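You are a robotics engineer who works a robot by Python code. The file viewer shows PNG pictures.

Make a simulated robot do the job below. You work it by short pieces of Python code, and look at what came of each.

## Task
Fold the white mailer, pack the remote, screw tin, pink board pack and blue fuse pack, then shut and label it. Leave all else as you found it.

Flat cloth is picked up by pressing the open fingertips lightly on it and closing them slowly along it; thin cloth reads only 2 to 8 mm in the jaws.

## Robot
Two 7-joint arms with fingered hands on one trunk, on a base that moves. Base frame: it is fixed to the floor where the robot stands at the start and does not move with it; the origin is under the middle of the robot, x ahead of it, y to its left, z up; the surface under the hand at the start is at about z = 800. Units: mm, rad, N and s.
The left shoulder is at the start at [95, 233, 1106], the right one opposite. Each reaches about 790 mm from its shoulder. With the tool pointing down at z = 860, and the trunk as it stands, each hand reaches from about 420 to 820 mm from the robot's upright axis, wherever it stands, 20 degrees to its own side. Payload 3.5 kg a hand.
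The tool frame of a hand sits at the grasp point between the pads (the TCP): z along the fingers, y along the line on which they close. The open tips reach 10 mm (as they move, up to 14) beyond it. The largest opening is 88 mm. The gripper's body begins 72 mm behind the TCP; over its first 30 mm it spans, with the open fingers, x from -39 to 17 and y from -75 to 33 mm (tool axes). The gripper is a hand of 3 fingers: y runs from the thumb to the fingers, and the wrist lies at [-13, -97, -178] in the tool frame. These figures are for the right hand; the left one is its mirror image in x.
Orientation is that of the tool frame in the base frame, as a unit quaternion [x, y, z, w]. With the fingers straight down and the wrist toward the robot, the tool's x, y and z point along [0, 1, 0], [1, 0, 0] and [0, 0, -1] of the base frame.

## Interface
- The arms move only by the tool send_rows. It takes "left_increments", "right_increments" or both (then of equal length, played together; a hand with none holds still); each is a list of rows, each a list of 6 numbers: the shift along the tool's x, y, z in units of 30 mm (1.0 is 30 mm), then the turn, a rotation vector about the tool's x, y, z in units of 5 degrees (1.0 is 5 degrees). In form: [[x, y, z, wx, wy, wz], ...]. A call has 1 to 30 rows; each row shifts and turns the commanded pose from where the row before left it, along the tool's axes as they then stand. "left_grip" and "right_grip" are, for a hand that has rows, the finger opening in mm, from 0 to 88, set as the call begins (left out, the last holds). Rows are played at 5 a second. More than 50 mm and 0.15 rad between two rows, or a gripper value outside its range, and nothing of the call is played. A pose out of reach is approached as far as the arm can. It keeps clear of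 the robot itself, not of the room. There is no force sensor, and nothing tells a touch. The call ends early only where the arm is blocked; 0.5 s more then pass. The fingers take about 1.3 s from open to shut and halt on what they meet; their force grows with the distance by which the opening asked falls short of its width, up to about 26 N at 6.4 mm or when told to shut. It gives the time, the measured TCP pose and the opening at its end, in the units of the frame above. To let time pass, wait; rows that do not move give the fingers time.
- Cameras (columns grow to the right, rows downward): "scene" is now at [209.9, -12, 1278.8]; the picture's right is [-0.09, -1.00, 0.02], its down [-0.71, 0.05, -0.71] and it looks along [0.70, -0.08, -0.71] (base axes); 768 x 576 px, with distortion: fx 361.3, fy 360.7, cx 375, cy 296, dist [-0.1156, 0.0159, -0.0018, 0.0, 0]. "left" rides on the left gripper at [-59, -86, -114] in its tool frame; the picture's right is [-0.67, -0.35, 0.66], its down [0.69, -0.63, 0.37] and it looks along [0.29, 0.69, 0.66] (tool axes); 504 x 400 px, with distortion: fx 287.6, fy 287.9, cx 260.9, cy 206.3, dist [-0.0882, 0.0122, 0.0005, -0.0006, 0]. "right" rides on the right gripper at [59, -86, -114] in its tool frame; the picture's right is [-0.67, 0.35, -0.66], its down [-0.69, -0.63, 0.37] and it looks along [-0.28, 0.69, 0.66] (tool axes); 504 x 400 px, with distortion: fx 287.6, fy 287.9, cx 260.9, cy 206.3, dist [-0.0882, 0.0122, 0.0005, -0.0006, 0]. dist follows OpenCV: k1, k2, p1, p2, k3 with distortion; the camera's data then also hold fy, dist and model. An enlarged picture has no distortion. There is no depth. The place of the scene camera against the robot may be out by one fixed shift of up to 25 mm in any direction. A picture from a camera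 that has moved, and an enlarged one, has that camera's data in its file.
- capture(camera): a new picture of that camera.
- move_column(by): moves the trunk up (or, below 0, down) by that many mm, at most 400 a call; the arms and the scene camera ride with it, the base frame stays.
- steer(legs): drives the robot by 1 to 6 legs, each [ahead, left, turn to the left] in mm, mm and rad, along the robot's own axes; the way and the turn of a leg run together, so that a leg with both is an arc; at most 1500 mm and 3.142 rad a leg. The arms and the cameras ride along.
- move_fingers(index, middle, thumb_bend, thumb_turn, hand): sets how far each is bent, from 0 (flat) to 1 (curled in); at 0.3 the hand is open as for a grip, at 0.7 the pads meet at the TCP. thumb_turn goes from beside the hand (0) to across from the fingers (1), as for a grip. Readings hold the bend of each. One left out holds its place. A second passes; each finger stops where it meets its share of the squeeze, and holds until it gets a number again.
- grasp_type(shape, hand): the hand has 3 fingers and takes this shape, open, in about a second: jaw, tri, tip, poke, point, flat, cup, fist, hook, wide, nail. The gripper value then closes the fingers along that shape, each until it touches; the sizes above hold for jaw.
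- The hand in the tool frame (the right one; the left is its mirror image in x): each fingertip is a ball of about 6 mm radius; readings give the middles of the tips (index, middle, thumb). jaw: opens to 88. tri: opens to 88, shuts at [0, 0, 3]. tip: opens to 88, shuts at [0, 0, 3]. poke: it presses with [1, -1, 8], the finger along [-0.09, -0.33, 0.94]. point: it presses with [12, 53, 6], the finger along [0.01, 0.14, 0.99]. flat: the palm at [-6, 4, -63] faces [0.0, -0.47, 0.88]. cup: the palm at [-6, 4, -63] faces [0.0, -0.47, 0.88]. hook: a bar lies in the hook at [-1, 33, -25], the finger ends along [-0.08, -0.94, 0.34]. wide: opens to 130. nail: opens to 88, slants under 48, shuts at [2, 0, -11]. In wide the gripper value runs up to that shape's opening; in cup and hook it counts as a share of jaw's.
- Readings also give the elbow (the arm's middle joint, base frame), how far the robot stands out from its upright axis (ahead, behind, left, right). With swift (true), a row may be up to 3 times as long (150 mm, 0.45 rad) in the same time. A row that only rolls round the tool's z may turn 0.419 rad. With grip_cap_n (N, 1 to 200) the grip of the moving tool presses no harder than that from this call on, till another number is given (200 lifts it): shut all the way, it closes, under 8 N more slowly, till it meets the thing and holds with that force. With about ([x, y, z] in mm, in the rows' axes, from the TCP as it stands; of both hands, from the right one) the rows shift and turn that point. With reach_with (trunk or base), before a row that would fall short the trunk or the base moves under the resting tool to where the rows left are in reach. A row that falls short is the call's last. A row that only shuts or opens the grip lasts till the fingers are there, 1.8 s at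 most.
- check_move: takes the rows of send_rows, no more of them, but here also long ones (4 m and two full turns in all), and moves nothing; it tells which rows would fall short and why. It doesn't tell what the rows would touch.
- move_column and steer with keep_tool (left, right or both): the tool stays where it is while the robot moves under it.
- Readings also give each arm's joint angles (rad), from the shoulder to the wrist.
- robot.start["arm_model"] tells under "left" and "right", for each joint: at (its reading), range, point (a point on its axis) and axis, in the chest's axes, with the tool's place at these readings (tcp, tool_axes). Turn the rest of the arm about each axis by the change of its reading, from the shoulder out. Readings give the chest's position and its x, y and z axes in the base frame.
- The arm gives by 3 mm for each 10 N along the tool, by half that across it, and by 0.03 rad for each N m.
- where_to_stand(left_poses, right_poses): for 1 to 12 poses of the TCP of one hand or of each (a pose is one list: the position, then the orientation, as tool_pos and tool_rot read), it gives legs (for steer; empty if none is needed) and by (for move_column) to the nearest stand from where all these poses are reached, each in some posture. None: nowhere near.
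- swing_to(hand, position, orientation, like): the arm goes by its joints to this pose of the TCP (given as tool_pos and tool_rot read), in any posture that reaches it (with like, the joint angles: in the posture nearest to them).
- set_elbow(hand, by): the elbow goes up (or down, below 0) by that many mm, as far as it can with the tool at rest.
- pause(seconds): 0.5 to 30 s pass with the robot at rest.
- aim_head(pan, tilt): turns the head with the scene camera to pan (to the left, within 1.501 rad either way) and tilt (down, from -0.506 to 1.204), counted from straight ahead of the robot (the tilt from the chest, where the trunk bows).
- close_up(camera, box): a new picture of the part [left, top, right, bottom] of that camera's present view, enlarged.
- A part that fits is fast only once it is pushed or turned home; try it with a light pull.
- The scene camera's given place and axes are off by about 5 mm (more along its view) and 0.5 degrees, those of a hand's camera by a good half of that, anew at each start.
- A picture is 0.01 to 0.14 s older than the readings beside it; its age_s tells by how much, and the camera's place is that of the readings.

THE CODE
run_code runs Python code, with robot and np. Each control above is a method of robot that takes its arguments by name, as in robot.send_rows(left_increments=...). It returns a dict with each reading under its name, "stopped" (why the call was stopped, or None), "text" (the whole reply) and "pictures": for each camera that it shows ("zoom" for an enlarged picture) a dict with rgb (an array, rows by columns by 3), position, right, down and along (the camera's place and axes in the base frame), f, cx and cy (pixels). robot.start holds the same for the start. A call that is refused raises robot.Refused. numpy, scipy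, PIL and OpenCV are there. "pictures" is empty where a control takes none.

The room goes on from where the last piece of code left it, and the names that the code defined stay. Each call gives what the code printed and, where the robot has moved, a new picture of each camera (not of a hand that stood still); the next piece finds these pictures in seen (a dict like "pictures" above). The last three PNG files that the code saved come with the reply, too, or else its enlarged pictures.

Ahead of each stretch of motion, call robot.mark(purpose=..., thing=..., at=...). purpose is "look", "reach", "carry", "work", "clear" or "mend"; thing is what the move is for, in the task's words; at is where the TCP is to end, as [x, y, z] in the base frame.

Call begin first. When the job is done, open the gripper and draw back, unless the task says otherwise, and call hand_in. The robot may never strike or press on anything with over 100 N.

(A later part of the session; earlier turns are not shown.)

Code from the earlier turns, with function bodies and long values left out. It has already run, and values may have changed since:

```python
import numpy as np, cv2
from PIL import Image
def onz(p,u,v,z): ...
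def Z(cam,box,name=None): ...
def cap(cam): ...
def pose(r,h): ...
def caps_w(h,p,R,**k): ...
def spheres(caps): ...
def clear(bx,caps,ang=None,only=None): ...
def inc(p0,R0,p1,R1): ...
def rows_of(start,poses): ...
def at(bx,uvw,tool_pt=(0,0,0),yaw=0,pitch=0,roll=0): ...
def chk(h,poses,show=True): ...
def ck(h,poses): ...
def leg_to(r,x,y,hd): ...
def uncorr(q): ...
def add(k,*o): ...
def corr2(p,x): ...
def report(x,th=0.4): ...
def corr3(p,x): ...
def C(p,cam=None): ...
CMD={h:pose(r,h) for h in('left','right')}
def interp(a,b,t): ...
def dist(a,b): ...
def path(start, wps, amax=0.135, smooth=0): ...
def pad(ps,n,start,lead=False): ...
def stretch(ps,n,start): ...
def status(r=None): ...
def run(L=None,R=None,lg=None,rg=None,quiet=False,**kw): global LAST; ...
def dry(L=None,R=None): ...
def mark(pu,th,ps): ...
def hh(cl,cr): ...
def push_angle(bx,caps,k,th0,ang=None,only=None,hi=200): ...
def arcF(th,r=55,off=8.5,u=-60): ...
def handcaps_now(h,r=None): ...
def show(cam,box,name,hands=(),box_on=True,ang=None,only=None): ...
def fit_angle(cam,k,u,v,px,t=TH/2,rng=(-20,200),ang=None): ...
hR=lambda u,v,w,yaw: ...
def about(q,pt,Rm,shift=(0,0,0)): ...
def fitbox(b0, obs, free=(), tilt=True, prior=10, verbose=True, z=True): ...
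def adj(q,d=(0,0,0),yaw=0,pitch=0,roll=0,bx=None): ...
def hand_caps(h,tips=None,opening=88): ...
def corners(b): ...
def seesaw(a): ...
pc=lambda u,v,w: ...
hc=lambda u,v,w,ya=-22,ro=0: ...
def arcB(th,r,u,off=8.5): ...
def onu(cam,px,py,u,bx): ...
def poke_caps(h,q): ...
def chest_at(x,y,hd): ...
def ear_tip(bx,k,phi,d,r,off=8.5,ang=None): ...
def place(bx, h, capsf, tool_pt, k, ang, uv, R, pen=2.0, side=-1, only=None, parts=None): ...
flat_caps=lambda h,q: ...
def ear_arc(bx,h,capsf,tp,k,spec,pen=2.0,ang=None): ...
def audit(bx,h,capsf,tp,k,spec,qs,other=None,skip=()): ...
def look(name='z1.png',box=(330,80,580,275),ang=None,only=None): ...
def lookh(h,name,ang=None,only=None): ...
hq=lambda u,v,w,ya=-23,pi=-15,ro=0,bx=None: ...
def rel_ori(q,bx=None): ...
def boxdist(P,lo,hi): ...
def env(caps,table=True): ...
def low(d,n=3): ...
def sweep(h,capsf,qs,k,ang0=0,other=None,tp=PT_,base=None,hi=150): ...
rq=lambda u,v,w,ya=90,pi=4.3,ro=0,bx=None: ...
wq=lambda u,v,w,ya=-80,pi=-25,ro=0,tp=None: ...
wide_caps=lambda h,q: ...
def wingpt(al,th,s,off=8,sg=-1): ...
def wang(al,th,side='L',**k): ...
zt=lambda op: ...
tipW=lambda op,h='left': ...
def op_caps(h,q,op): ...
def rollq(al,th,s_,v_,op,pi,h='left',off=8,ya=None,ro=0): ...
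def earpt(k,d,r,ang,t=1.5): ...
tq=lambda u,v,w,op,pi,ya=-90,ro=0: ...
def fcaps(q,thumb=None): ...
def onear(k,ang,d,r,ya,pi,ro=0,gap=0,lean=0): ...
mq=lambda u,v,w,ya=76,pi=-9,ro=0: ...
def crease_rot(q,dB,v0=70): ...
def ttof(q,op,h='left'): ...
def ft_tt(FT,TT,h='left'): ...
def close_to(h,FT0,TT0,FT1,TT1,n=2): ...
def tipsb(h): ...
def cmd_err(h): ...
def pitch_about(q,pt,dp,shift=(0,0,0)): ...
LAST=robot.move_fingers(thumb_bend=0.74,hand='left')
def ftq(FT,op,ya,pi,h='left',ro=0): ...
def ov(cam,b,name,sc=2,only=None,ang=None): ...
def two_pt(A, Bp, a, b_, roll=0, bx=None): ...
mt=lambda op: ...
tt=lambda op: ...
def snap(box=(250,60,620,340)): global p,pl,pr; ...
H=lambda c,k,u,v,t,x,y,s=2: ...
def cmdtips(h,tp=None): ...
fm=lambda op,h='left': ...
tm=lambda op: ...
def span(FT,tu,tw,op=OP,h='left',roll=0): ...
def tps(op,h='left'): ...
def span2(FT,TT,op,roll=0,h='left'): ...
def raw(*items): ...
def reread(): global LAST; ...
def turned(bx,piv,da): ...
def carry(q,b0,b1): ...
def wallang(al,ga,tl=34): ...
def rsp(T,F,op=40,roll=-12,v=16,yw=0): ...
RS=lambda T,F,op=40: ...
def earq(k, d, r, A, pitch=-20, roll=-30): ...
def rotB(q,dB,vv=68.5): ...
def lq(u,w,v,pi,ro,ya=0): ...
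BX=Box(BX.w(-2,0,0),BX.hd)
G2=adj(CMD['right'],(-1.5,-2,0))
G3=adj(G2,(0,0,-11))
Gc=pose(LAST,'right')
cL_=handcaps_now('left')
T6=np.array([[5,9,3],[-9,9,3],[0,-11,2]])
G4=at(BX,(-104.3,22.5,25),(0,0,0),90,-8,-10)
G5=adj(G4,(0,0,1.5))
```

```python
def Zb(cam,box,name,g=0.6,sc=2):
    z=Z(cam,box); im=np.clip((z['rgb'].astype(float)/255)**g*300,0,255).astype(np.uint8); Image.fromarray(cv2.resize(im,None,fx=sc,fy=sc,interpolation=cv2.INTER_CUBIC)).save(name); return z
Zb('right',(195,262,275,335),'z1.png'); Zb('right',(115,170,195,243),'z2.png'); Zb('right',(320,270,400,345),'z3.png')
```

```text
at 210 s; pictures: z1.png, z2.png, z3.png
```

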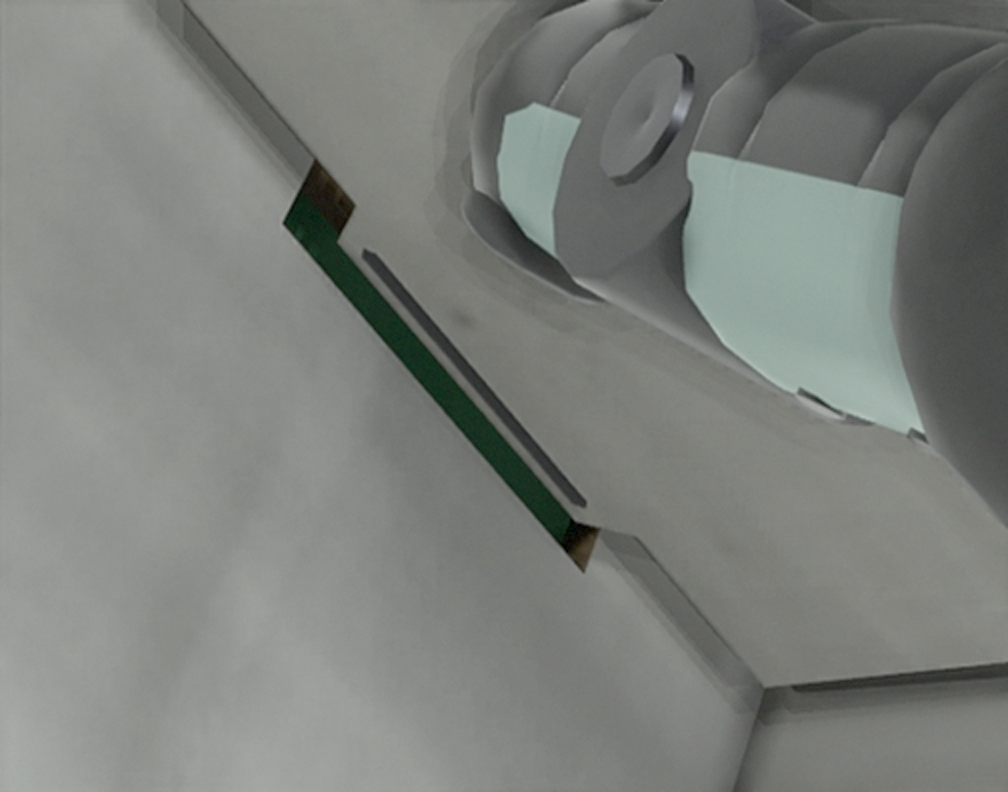

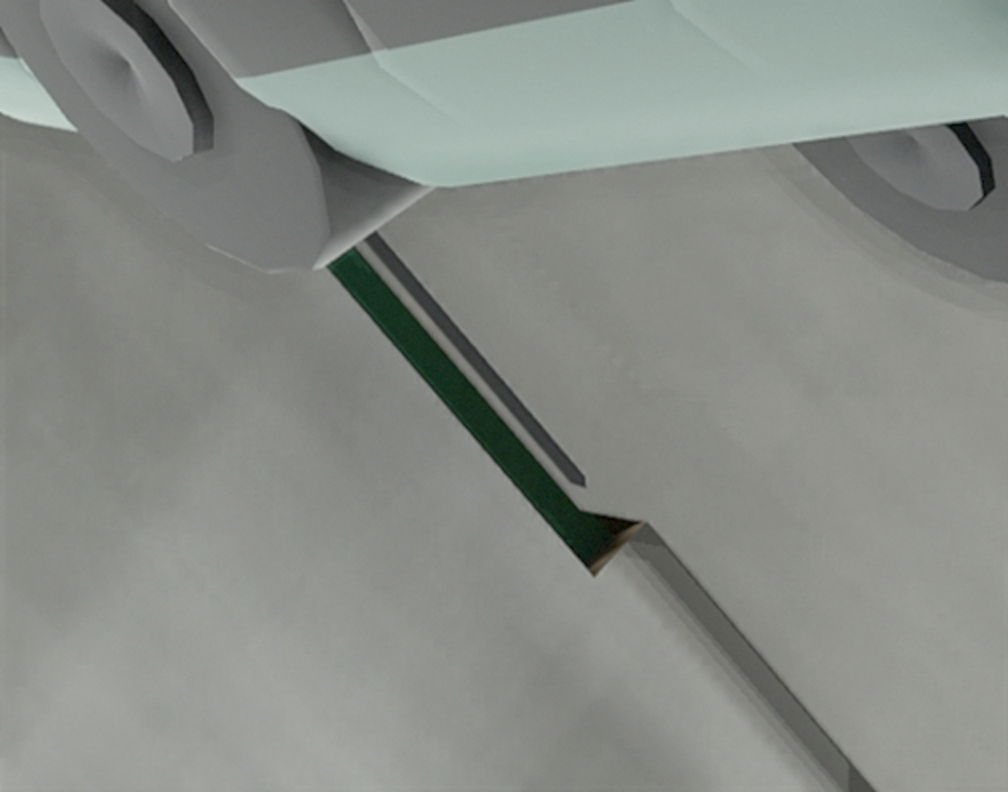

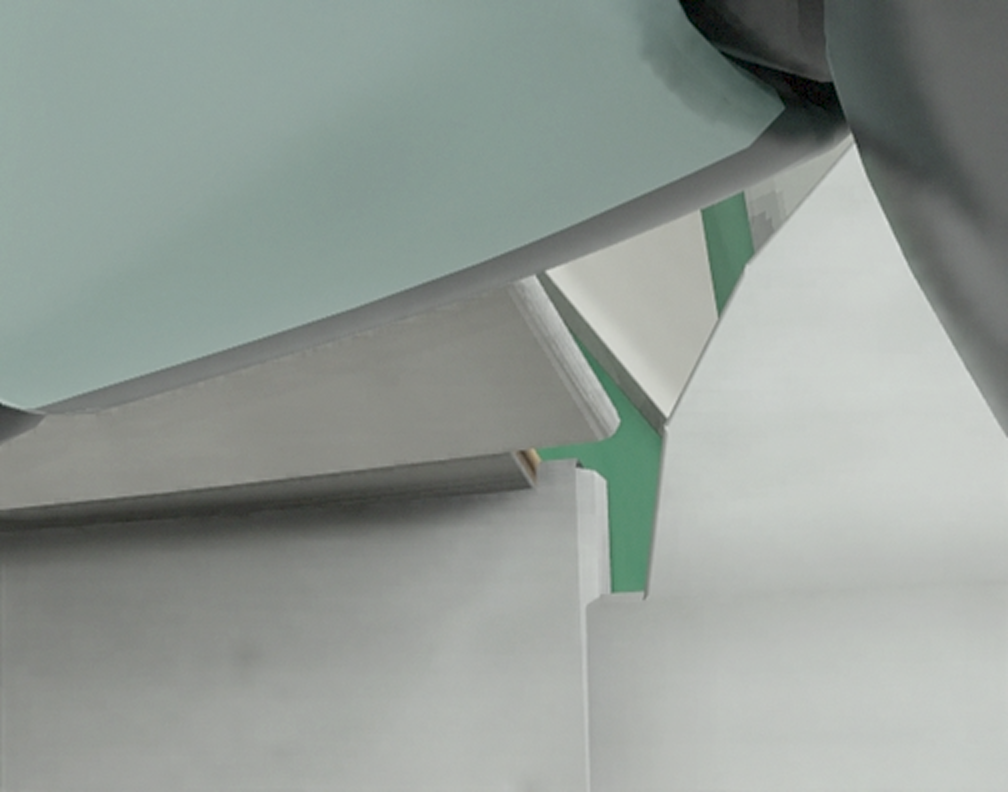

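```python
G6=adj(G5,(0,0,-8))
mark('work','white mailer: press left wall top down, tabs into slots',G6)
run(R=path(G5,[(G6,3)]))
print(tipsb('right')); print([l for l in LAST['text'].split('\n') if not l.startswith(('left_','right_'))])
Zb('right',(195,262,275,335),'z1.png'); Zb('right',(115,170,195,243),'z2.png'); Zb('right',(320,270,400,345),'z3.png')
```

```text
left uvw [-85.8 -64.9  26.9] err [-0.1  1.  -0.9] rot(deg) [ 0.3 -0.2  0. ] open 1.9 [0.71, 0.71, 0.68, 1.0] tips [[-4.8, 3.3, 3.5], [8.0, 6.7, 1.2], [-0.4, -5.8, 1.4]]
right uvw [-105.    26.    28.7] err [-0.7  3.5 10.2] rot(deg) [ 0.3  0.2 -0.5] open 5.1 [0.69, 0.7, 0.66, 1.0] tips [[4.9, 7.2, 3.7], [-8.7, 6.9, 2.1], [-0.5, -8.3, 0.7]]
t 211.2 stopped None chest [1.1, -522.8, 1096.2]
[[-112.8   21.9   25.3]
 [-111.9   35.    29.2]
 [ -96.9   26.5   26.9]]
['time: 211.2', "right joints allow a turn about the tool's z of: [0.698, -0.349]", 'trunk travel left (down, up): [-175.0, 280.0]', 'robot x, y, heading: [-35.8, -523.6, -0.01]', 'stands out: [642.0, 260.0, 408.0, 305.0]', 'chest position: [1.1, -522.8, 1096.2]', 'chest axes: [[0.9787, -0.0144, -0.2048], [0.0147, 0.9999, 0.0], [0.2047, -0.0031, 0.9788]]', 'head pan, tilt: [0.002, 0.951]']
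at 211 s; pictures: scene, z1.png, z2.png, z3.png
```

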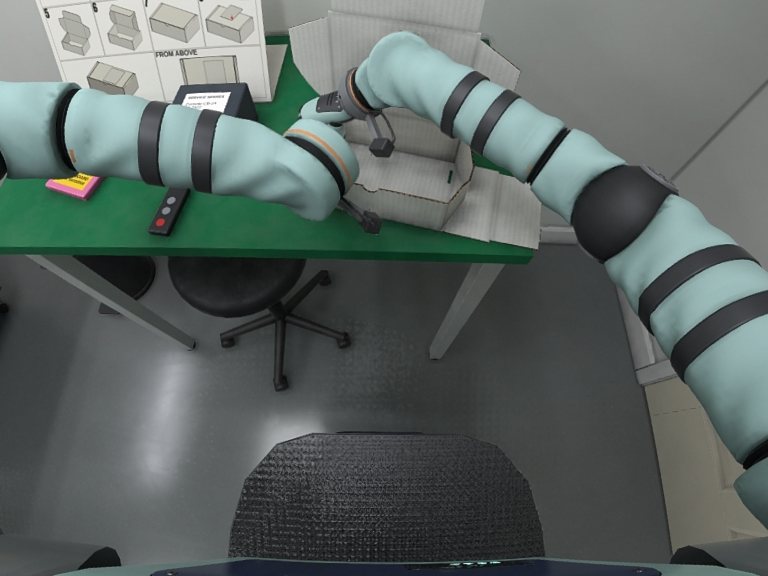

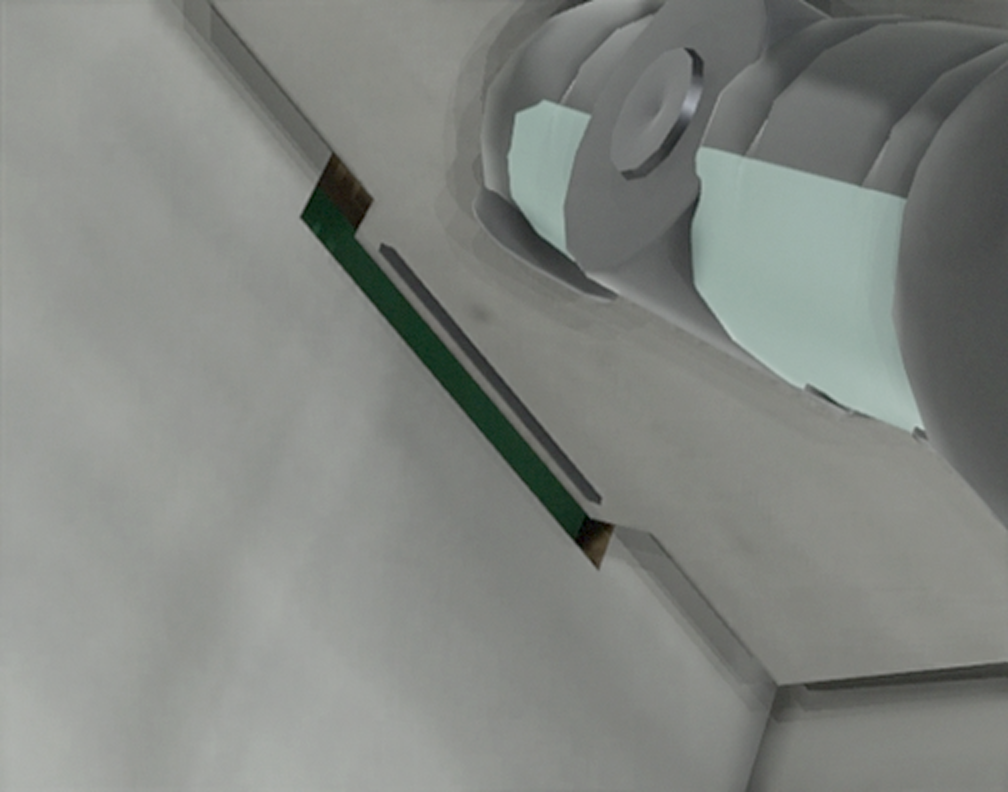

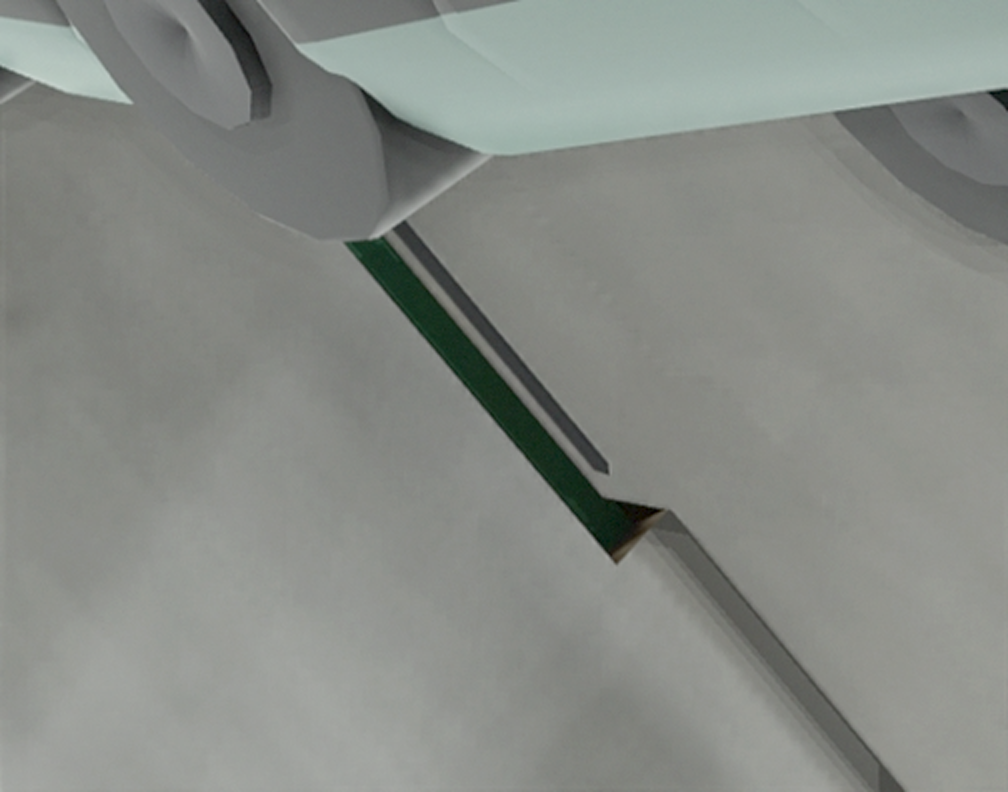

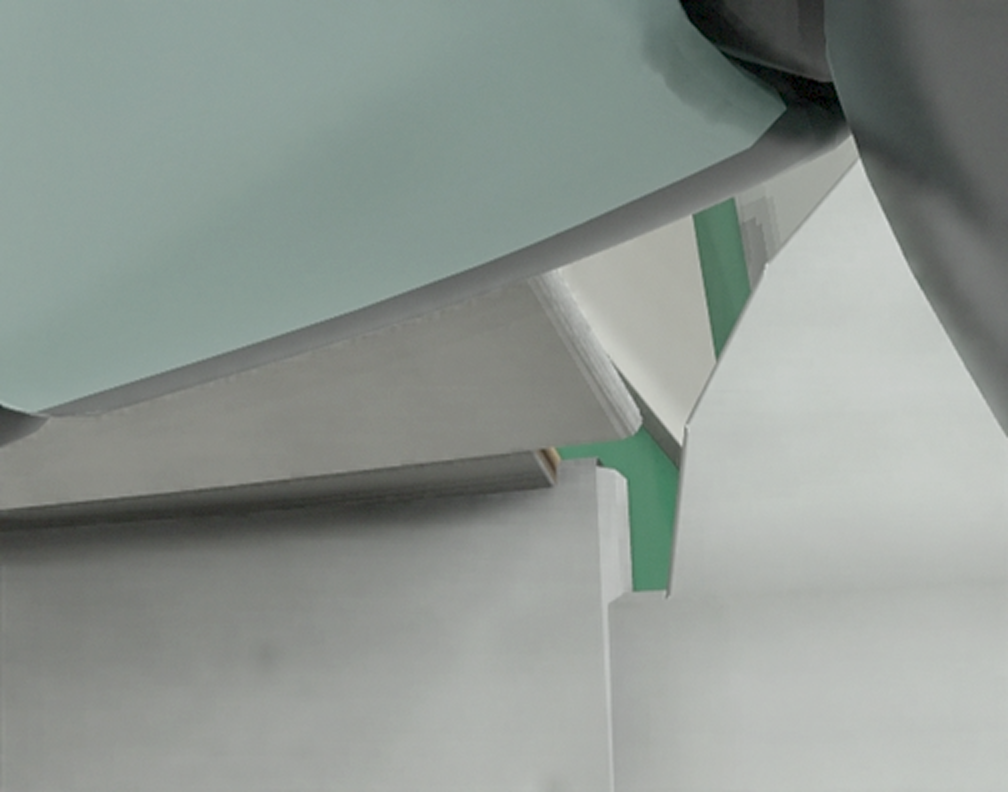

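```python
G7=adj(G6,(0,0,-4))
run(R=[G6,interp(G6,G7,.5),G7],grip_cap_n=10)
print(tipsb('right')); print([l for l in LAST['text'].split('\n') if not l.startswith(('left_','right_','chest','head','trunk','robot','stands'))])
Zb('right',(195,262,275,335),'z1.png'); Zb('right',(115,170,195,243),'z2.png'); Zb('right',(240,150,420,345),'z3.png')
```

```text
left uvw [-85.7 -65.   26.8] err [ 0.   0.9 -1. ] rot(deg) [ 0.3 -0.2  0.1] open 2.4 [0.71, 0.7, 0.68, 1.0] tips [[-4.8, 3.3, 3.5], [8.6, 6.4, 2.1], [-0.4, -5.8, 1.4]]
right uvw [-104.7   25.3   22.1] err [-0.4  2.8  7.6] rot(deg) [ 0.2  0.2 -0.5] open 7.4 [0.68, 0.68, 0.66, 1.0] tips [[4.9, 7.5, 4.2], [-9.3, 7.6, 2.6], [-0.8, -9.1, 1.2]]
t 212.3 stopped None chest [-0.3, -524.7, 1095.8]
[[-112.9   21.3   18.2]
 [-112.3   35.    22.3]
 [ -95.8   26.3   19.8]]
['time: 212.3', "right joints allow a turn about the tool's z of: [0.698, -0.349]"]
at 212 s; pictures: scene, right, z1.png, z2.png, z3.png
```

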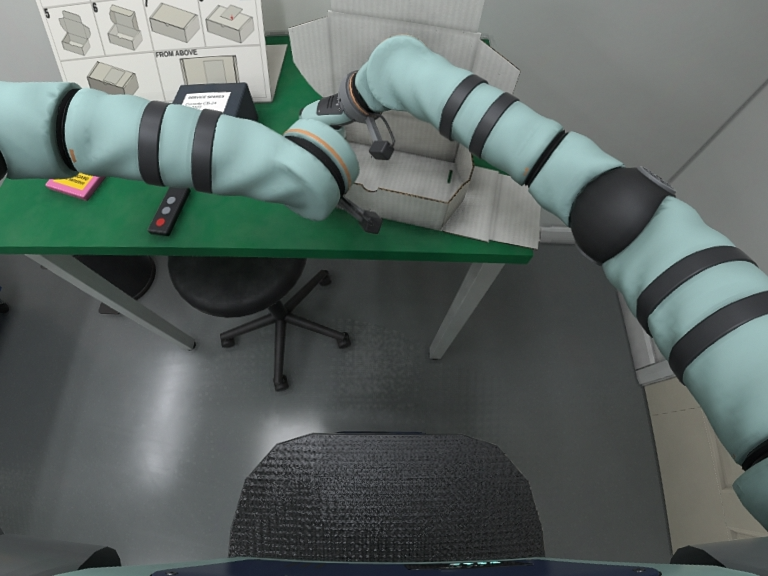

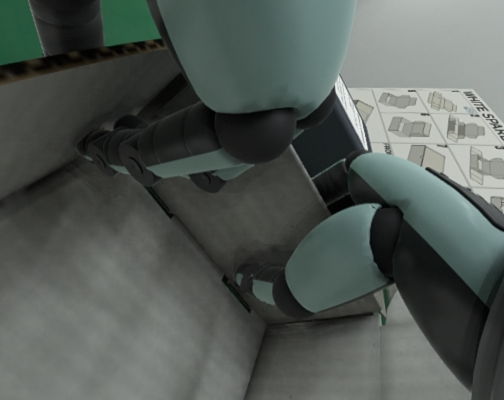

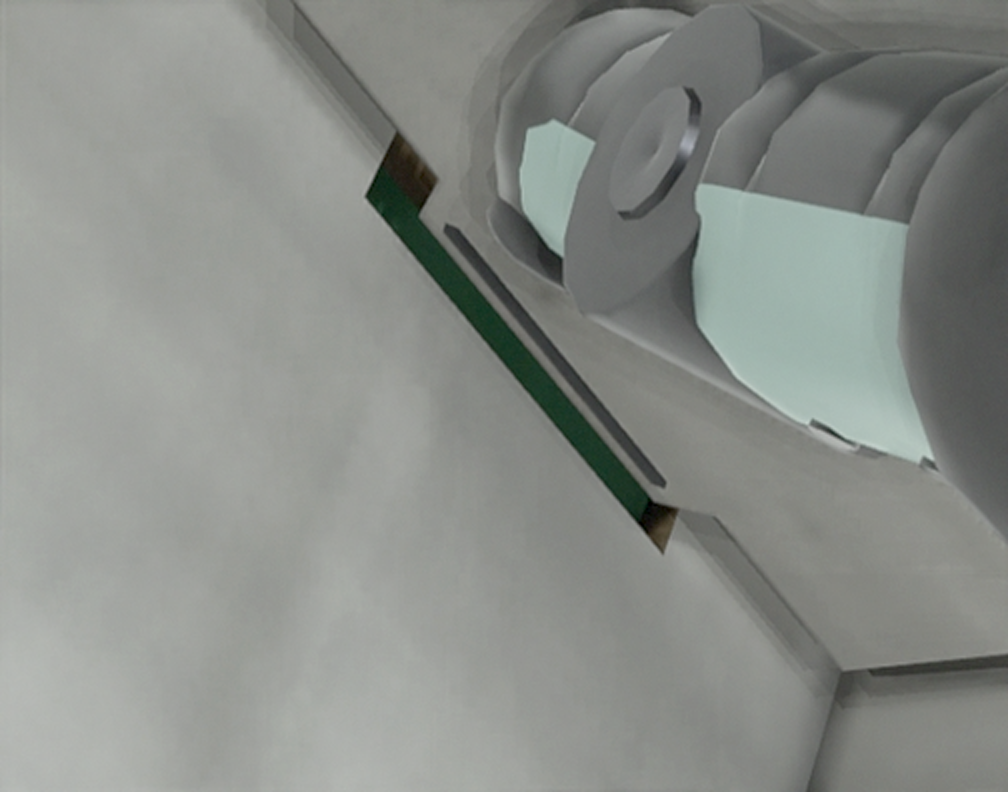

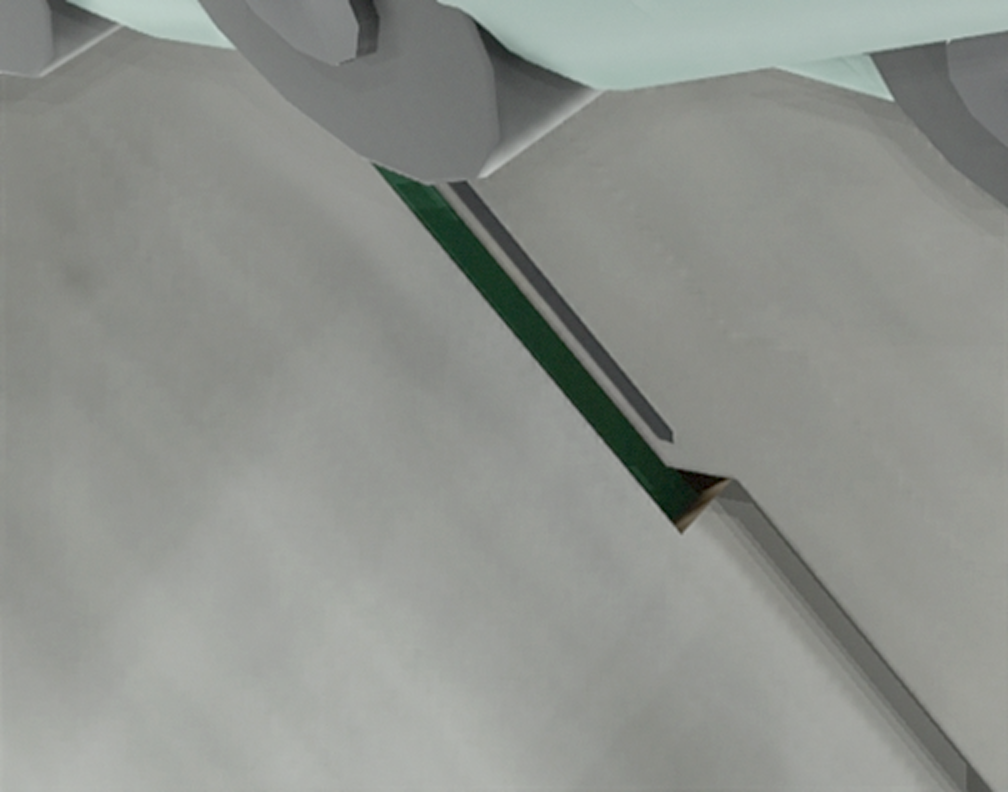

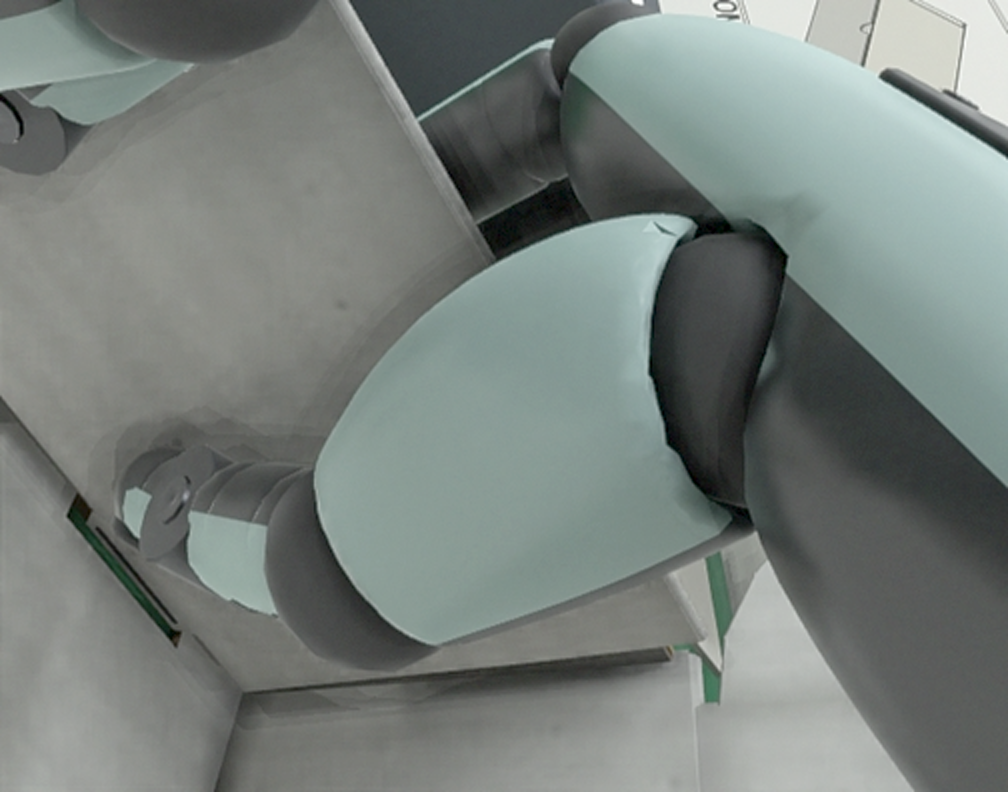

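```python
za=Z('right',(195,262,275,335)); zb=Z('right',(115,170,195,243)); zc=Z('right',(240,150,420,345)); p=Z('scene',(250,60,620,340)); pl=cap('left')
raw((p,2),(pl,2))
```

```text
at 212 s; pictures: z1.png, z2.png
```

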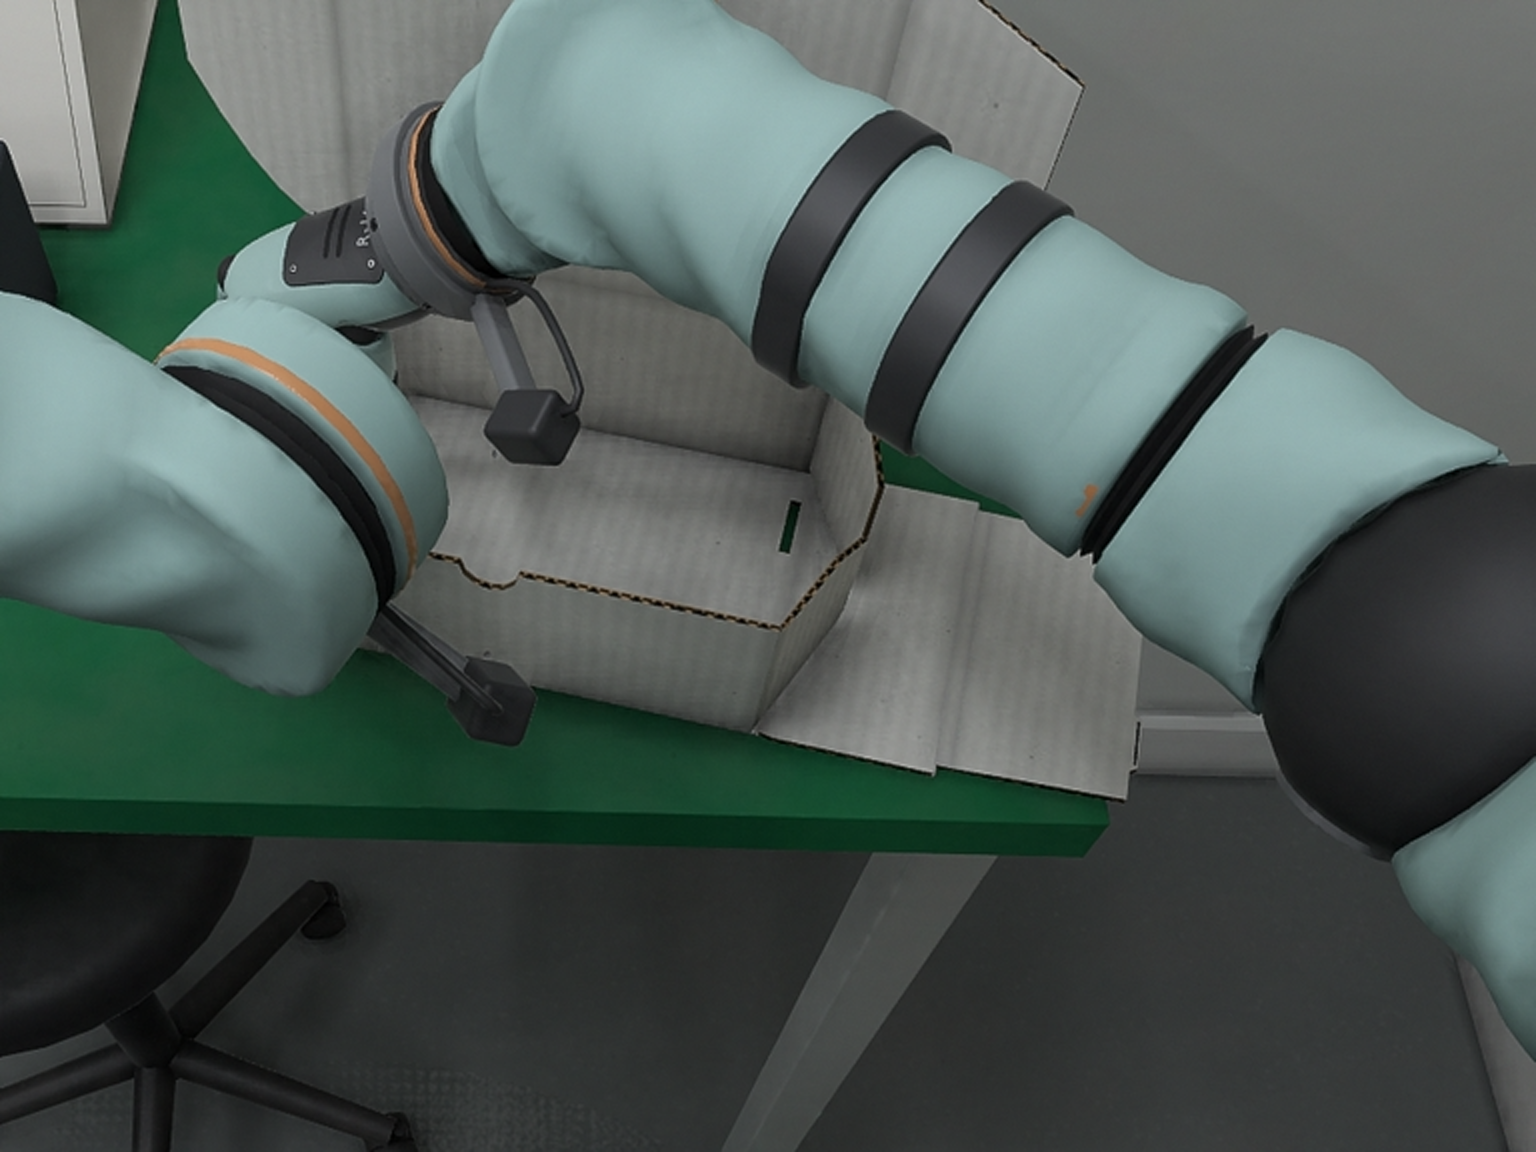

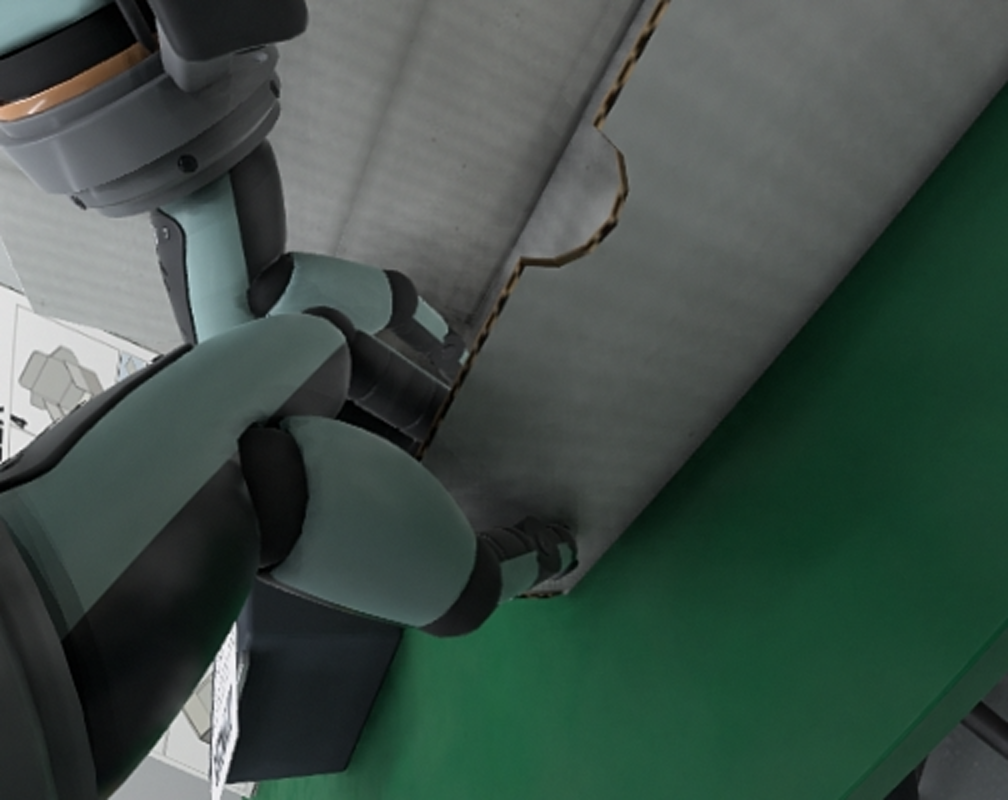

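```python
obs=[H(p,'F',105,-138,1.5,781,628),H(p,'eFR',170.3,-120.5,1.5,865,540),H(p,'eBR',170.3,120.5,1.5,881,485),H(p,'base',102,51,3,796,501),H(p,'base',102,22.3,3,784,552),H(p,'iR',251.6,-63.3,1.5,1126,799),H(p,'oR',178.8,-70.3,1.5,934,775),H(p,'oR',178.8,70.3,1.5,978,504),H(p,'base',106,-70,0,754,733),
H(za,'base',-99.7,22.3,3,366,197),H(za,'base',-99.7,51,3,663,553),H(zb,'base',-99.7,-22.3,3,681,532),H(pl,'oL',-108,-70.5,1.5,566,593)]
b=fitbox(BX,obs,free=('F','B','eFR','eBR'),prior=10,tilt=False,z=False)
p_,R_=pose(LAST,'right'); print([b.b(p_+R_@t) for t in LAST['right_fingertips']])
p_,R_=pose(LAST,'left'); print([b.b(p_+R_@t) for t in LAST['left_fingertips']])
# top edge of the fold as the right camera sees it
for px,py in ((346,0),(494,260),(706,635)):
    print([b.b(onz(zc,(px+.5)/2-.5,(py+.5)/2-.5,801+w_)) for w_ in (74,76)])
```

```text
o [ 545.  -528.7  801. ] rel [-1.1 -0.5  0. ] hd -14.7 tilt [0. 0. 0.] {'oL': 90.0, 'tL': 55.0, 'iL': 117.0, 'F': 88.7, 'B': 84.8, 'eBR': 66.9, 'eFR': 68.6, 'lid': -3.0, 'dR': 22.0, 'oR': 0.0, 'eFL': 90.0, 'eBL': 90.0}
res [0.8 0.4 0.  0.8 0.5 0.4 1.5 0.7 1.6 1.3 1.5 1.  1.9]
[array([-112.8,   15.4,   18.2]), array([-113. ,   29.1,   22.3]), array([-96.1,  21.3,  19.8])]
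[array([-77.4, -65.4,  22.2]), array([-89.9, -63.4,  27.8]), array([-80.4, -74.9,  25. ])]
[array([-104.7,  -26.5,   74. ]), array([-99.3, -28.1,  76. ])]
[array([-104.2,    6.7,   74. ]), array([-98.7,   3.3,  76. ])]
[array([-102.6,   68.5,   74. ]), array([-97.3,  61.8,  76. ])]
at 212 s; pictures: none, as the robot has not moved
```

```python
BX=b; BX.ang.update(oL=89,tL=62,iL=119)
SH=np.array([[-5,6,3],[9,6,3],[0,-7,3.]]); PT2=np.array([-2.5,-0.5,3])
cR_=handcaps_now('right')
print(BX.b(CMD['left'][0]),rel_ori(CMD['left']))
for v_ in (-38,-46,-52):
  for pi,ro in ((0,0),(-6,0),(-6,-8),(0,-8)):
    q=at(BX,(-103,v_,81),PT2,21,pi,ro); c=caps_w('left',*q,tips=SH); c2=caps_w('left',*adj(q,(0,0,-5)),tips=SH)
    print(v_,pi,ro,[BX.b(q[0]+q[1]@t) for t in SH],hh(c2,cR_),low(env(c),1))
```

```text
[-80.7 -70.1  27.8] [ 3.3 -3.  18. ]
-38 0 0 [array([-103.,  -31.,   81.]), array([-116.1,  -36.1,   81. ]), array([-103.,  -45.,   81.])] (0.4, 'idx', 'palm') [('table', 74.5, 'idxtip')]
-38 -6 0 [array([-103. ,  -31.1,   81.7]), array([-116.1,  -36.1,   81.7]), array([-103. ,  -44.9,   80.3])] (4.0, 'idx', 'palm') [('table', 73.8, 'thumbtip')]
-38 -6 -8 [array([-103. ,  -31.1,   82. ]), array([-116. ,  -35.9,   80.1]), array([-103. ,  -44.9,   80. ])] (6.0, 'idx', 'palm') [('table', 73.5, 'thumbtip')]
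-38 0 -8 [array([-103. ,  -31. ,   81.3]), array([-116. ,  -36. ,   79.4]), array([-103. ,  -45. ,   80.7])] (2.5, 'idx', 'palm') [('table', 72.9, 'midtip')]
-46 0 0 [array([-103.,  -39.,   81.]), array([-116.1,  -44.1,   81. ]), array([-103.,  -53.,   81.])] (7.4, 'idx', 'palm') [('table', 74.5, 'idxtip')]
-46 -6 0 [array([-103. ,  -39.1,   81.7]), array([-116.1,  -44.1,   81.7]), array([-103. ,  -52.9,   80.3])] (11.0, 'idx', 'palm') [('table', 73.8, 'thumbtip')]
-46 -6 -8 [array([-103. ,  -39.1,   82. ]), array([-116. ,  -43.9,   80.1]), array([-103. ,  -52.9,   80. ])] (13.0, 'idx', 'palm') [('table', 73.5, 'thumbtip')]
-46 0 -8 [array([-103. ,  -39. ,   81.3]), array([-116. ,  -44. ,   79.4]), array([-103. ,  -53. ,   80.7])] (9.4, 'idx', 'palm') [('table', 72.9, 'midtip')]
-52 0 0 [array([-103.,  -45.,   81.]), array([-116.1,  -50.1,   81. ]), array([-103.,  -59.,   81.])] (13.0, 'idx', 'palm') [('table', 74.5, 'idxtip')]
-52 -6 0 [array([-103. ,  -45.1,   81.7]), array([-116.1,  -50.1,   81.7]), array([-103. ,  -58.9,   80.3])] (16.5, 'idx', 'palm') [('table', 73.8, 'thumbtip')]
-52 -6 -8 [array([-103. ,  -45.1,   82. ]), array([-116. ,  -49.9,   80.1]), array([-103. ,  -58.9,   80. ])] (18.4, 'idx', 'palm') [('table', 73.5, 'thumbtip')]
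-52 0 -8 [array([-103. ,  -45. ,   81.3]), array([-116. ,  -50. ,   79.4]), array([-103. ,  -59. ,   80.7])] (14.9, 'idx', 'palm') [('table', 72.9, 'midtip')]
at 212 s; pictures: none, as the robot has not moved
```

```python
L0=CMD['left']; Lp=at(BX,(-103,-51,82),PT2,21,-4,-3)
La=at(BX,(-80,-70,84),(0,0,0),8,-4,8); Lb=adj(Lp,(0,0,9))
PL=[L0]+path(L0,[(La,20),(Lb,16),(Lp,7)],smooth=1)
for q in PL:
    c=caps_w('left',*q,tips=SH); print(BX.b(q[0]),low(clear(BX,c,only=['iL','tL','oL']),1),hh(c,cR_))
dry(L=PL+[adj(Lp,(0,0,-14))])
```

```text
[-80.7 -70.1  27.8] [('iL', 4.6, 'midtip')] (28.0, 'mid', 'thenar')
[-80.5 -70.1  45.5] [('iL', 4.7, 'midtip')] (27.6, 'idx', 'palm')
[-80.2 -70.   63.3] [('iL', 4.7, 'mid')] (28.1, 'idx', 'palm')
[-82.3 -68.4  78.2] [('iL', 3.1, 'midtip')] (27.5, 'idx', 'palm')
[-89.4 -63.3  86.9] [('tL', 4.1, 'midtip')] (24.3, 'idx', 'palm')
[-98.5 -56.8  90.4] [('tL', 7.2, 'midtip')] (21.9, 'idx', 'palm')
[-104.1  -52.7   89.7] [('tL', 4.7, 'thumbtip')] (20.2, 'idx', 'palm')
[-105.6  -51.7   84.9] [('tL', -0.2, 'thumbtip')] (17.5, 'idx', 'palm')
9 rows; ['every row is in reach']
at 212 s; pictures: scene
```

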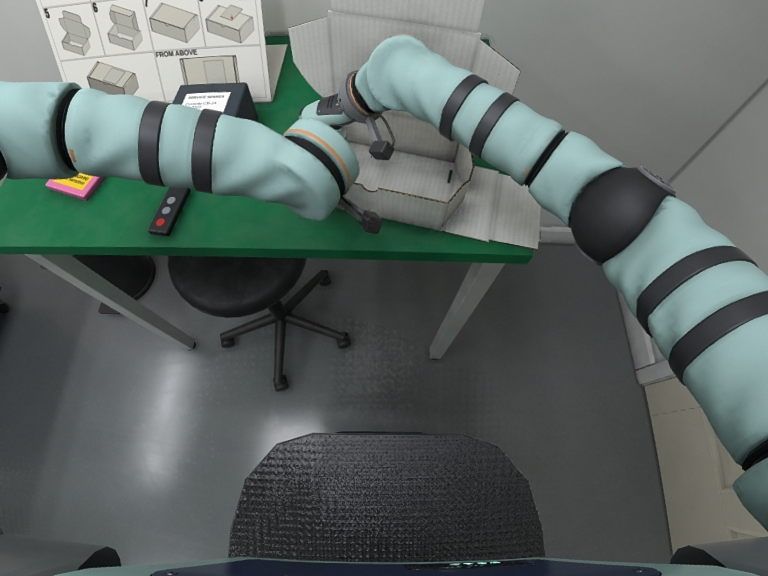

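```python
La=at(BX,(-78,-70,89),(0,0,0),8,-4,8)
PL=[L0]+path(L0,[(La,20),(Lb,16),(Lp,7)],smooth=1)
mark('reach','white mailer: top of left wall',Lp)
run(L=PL,grip_cap_n=2)
print(tipsb('left'))
Zb('right',(190,60,350,200),'z1.png'); Zb('left',(200,200,380,350),'z2.png'); Zb('right',(115,170,195,243),'z3.png')
```

```text
left uvw [-105.3  -52.    84.5] err [ 0.3 -0.3 -0.4] rot(deg) [ 0.1 -0.4 -0.5] open 0.0 [0.7, 0.7, 0.7, 1.0] tips [[-4.8, 2.2, 4.8], [9.3, 4.9, 3.0], [0.1, -5.7, 3.5]]
right uvw [-104.9   19.9   20.6] err [-0.6  2.8  6.1] rot(deg) [ 0.3  0.  -0.5] open 7.2 [0.69, 0.69, 0.65, 1.0] tips [[4.6, 6.8, 2.8], [-9.3, 7.6, 2.6], [-0.8, -9.1, 1.2]]
t 214.4 stopped None chest [0.2, -523.1, 1094.8]
[[-101.4  -47.9   80.2]
 [-115.6  -50.4   81.3]
 [-103.3  -57.    80.6]]
at 214 s; pictures: scene, left, z1.png, z2.png, z3.png
```

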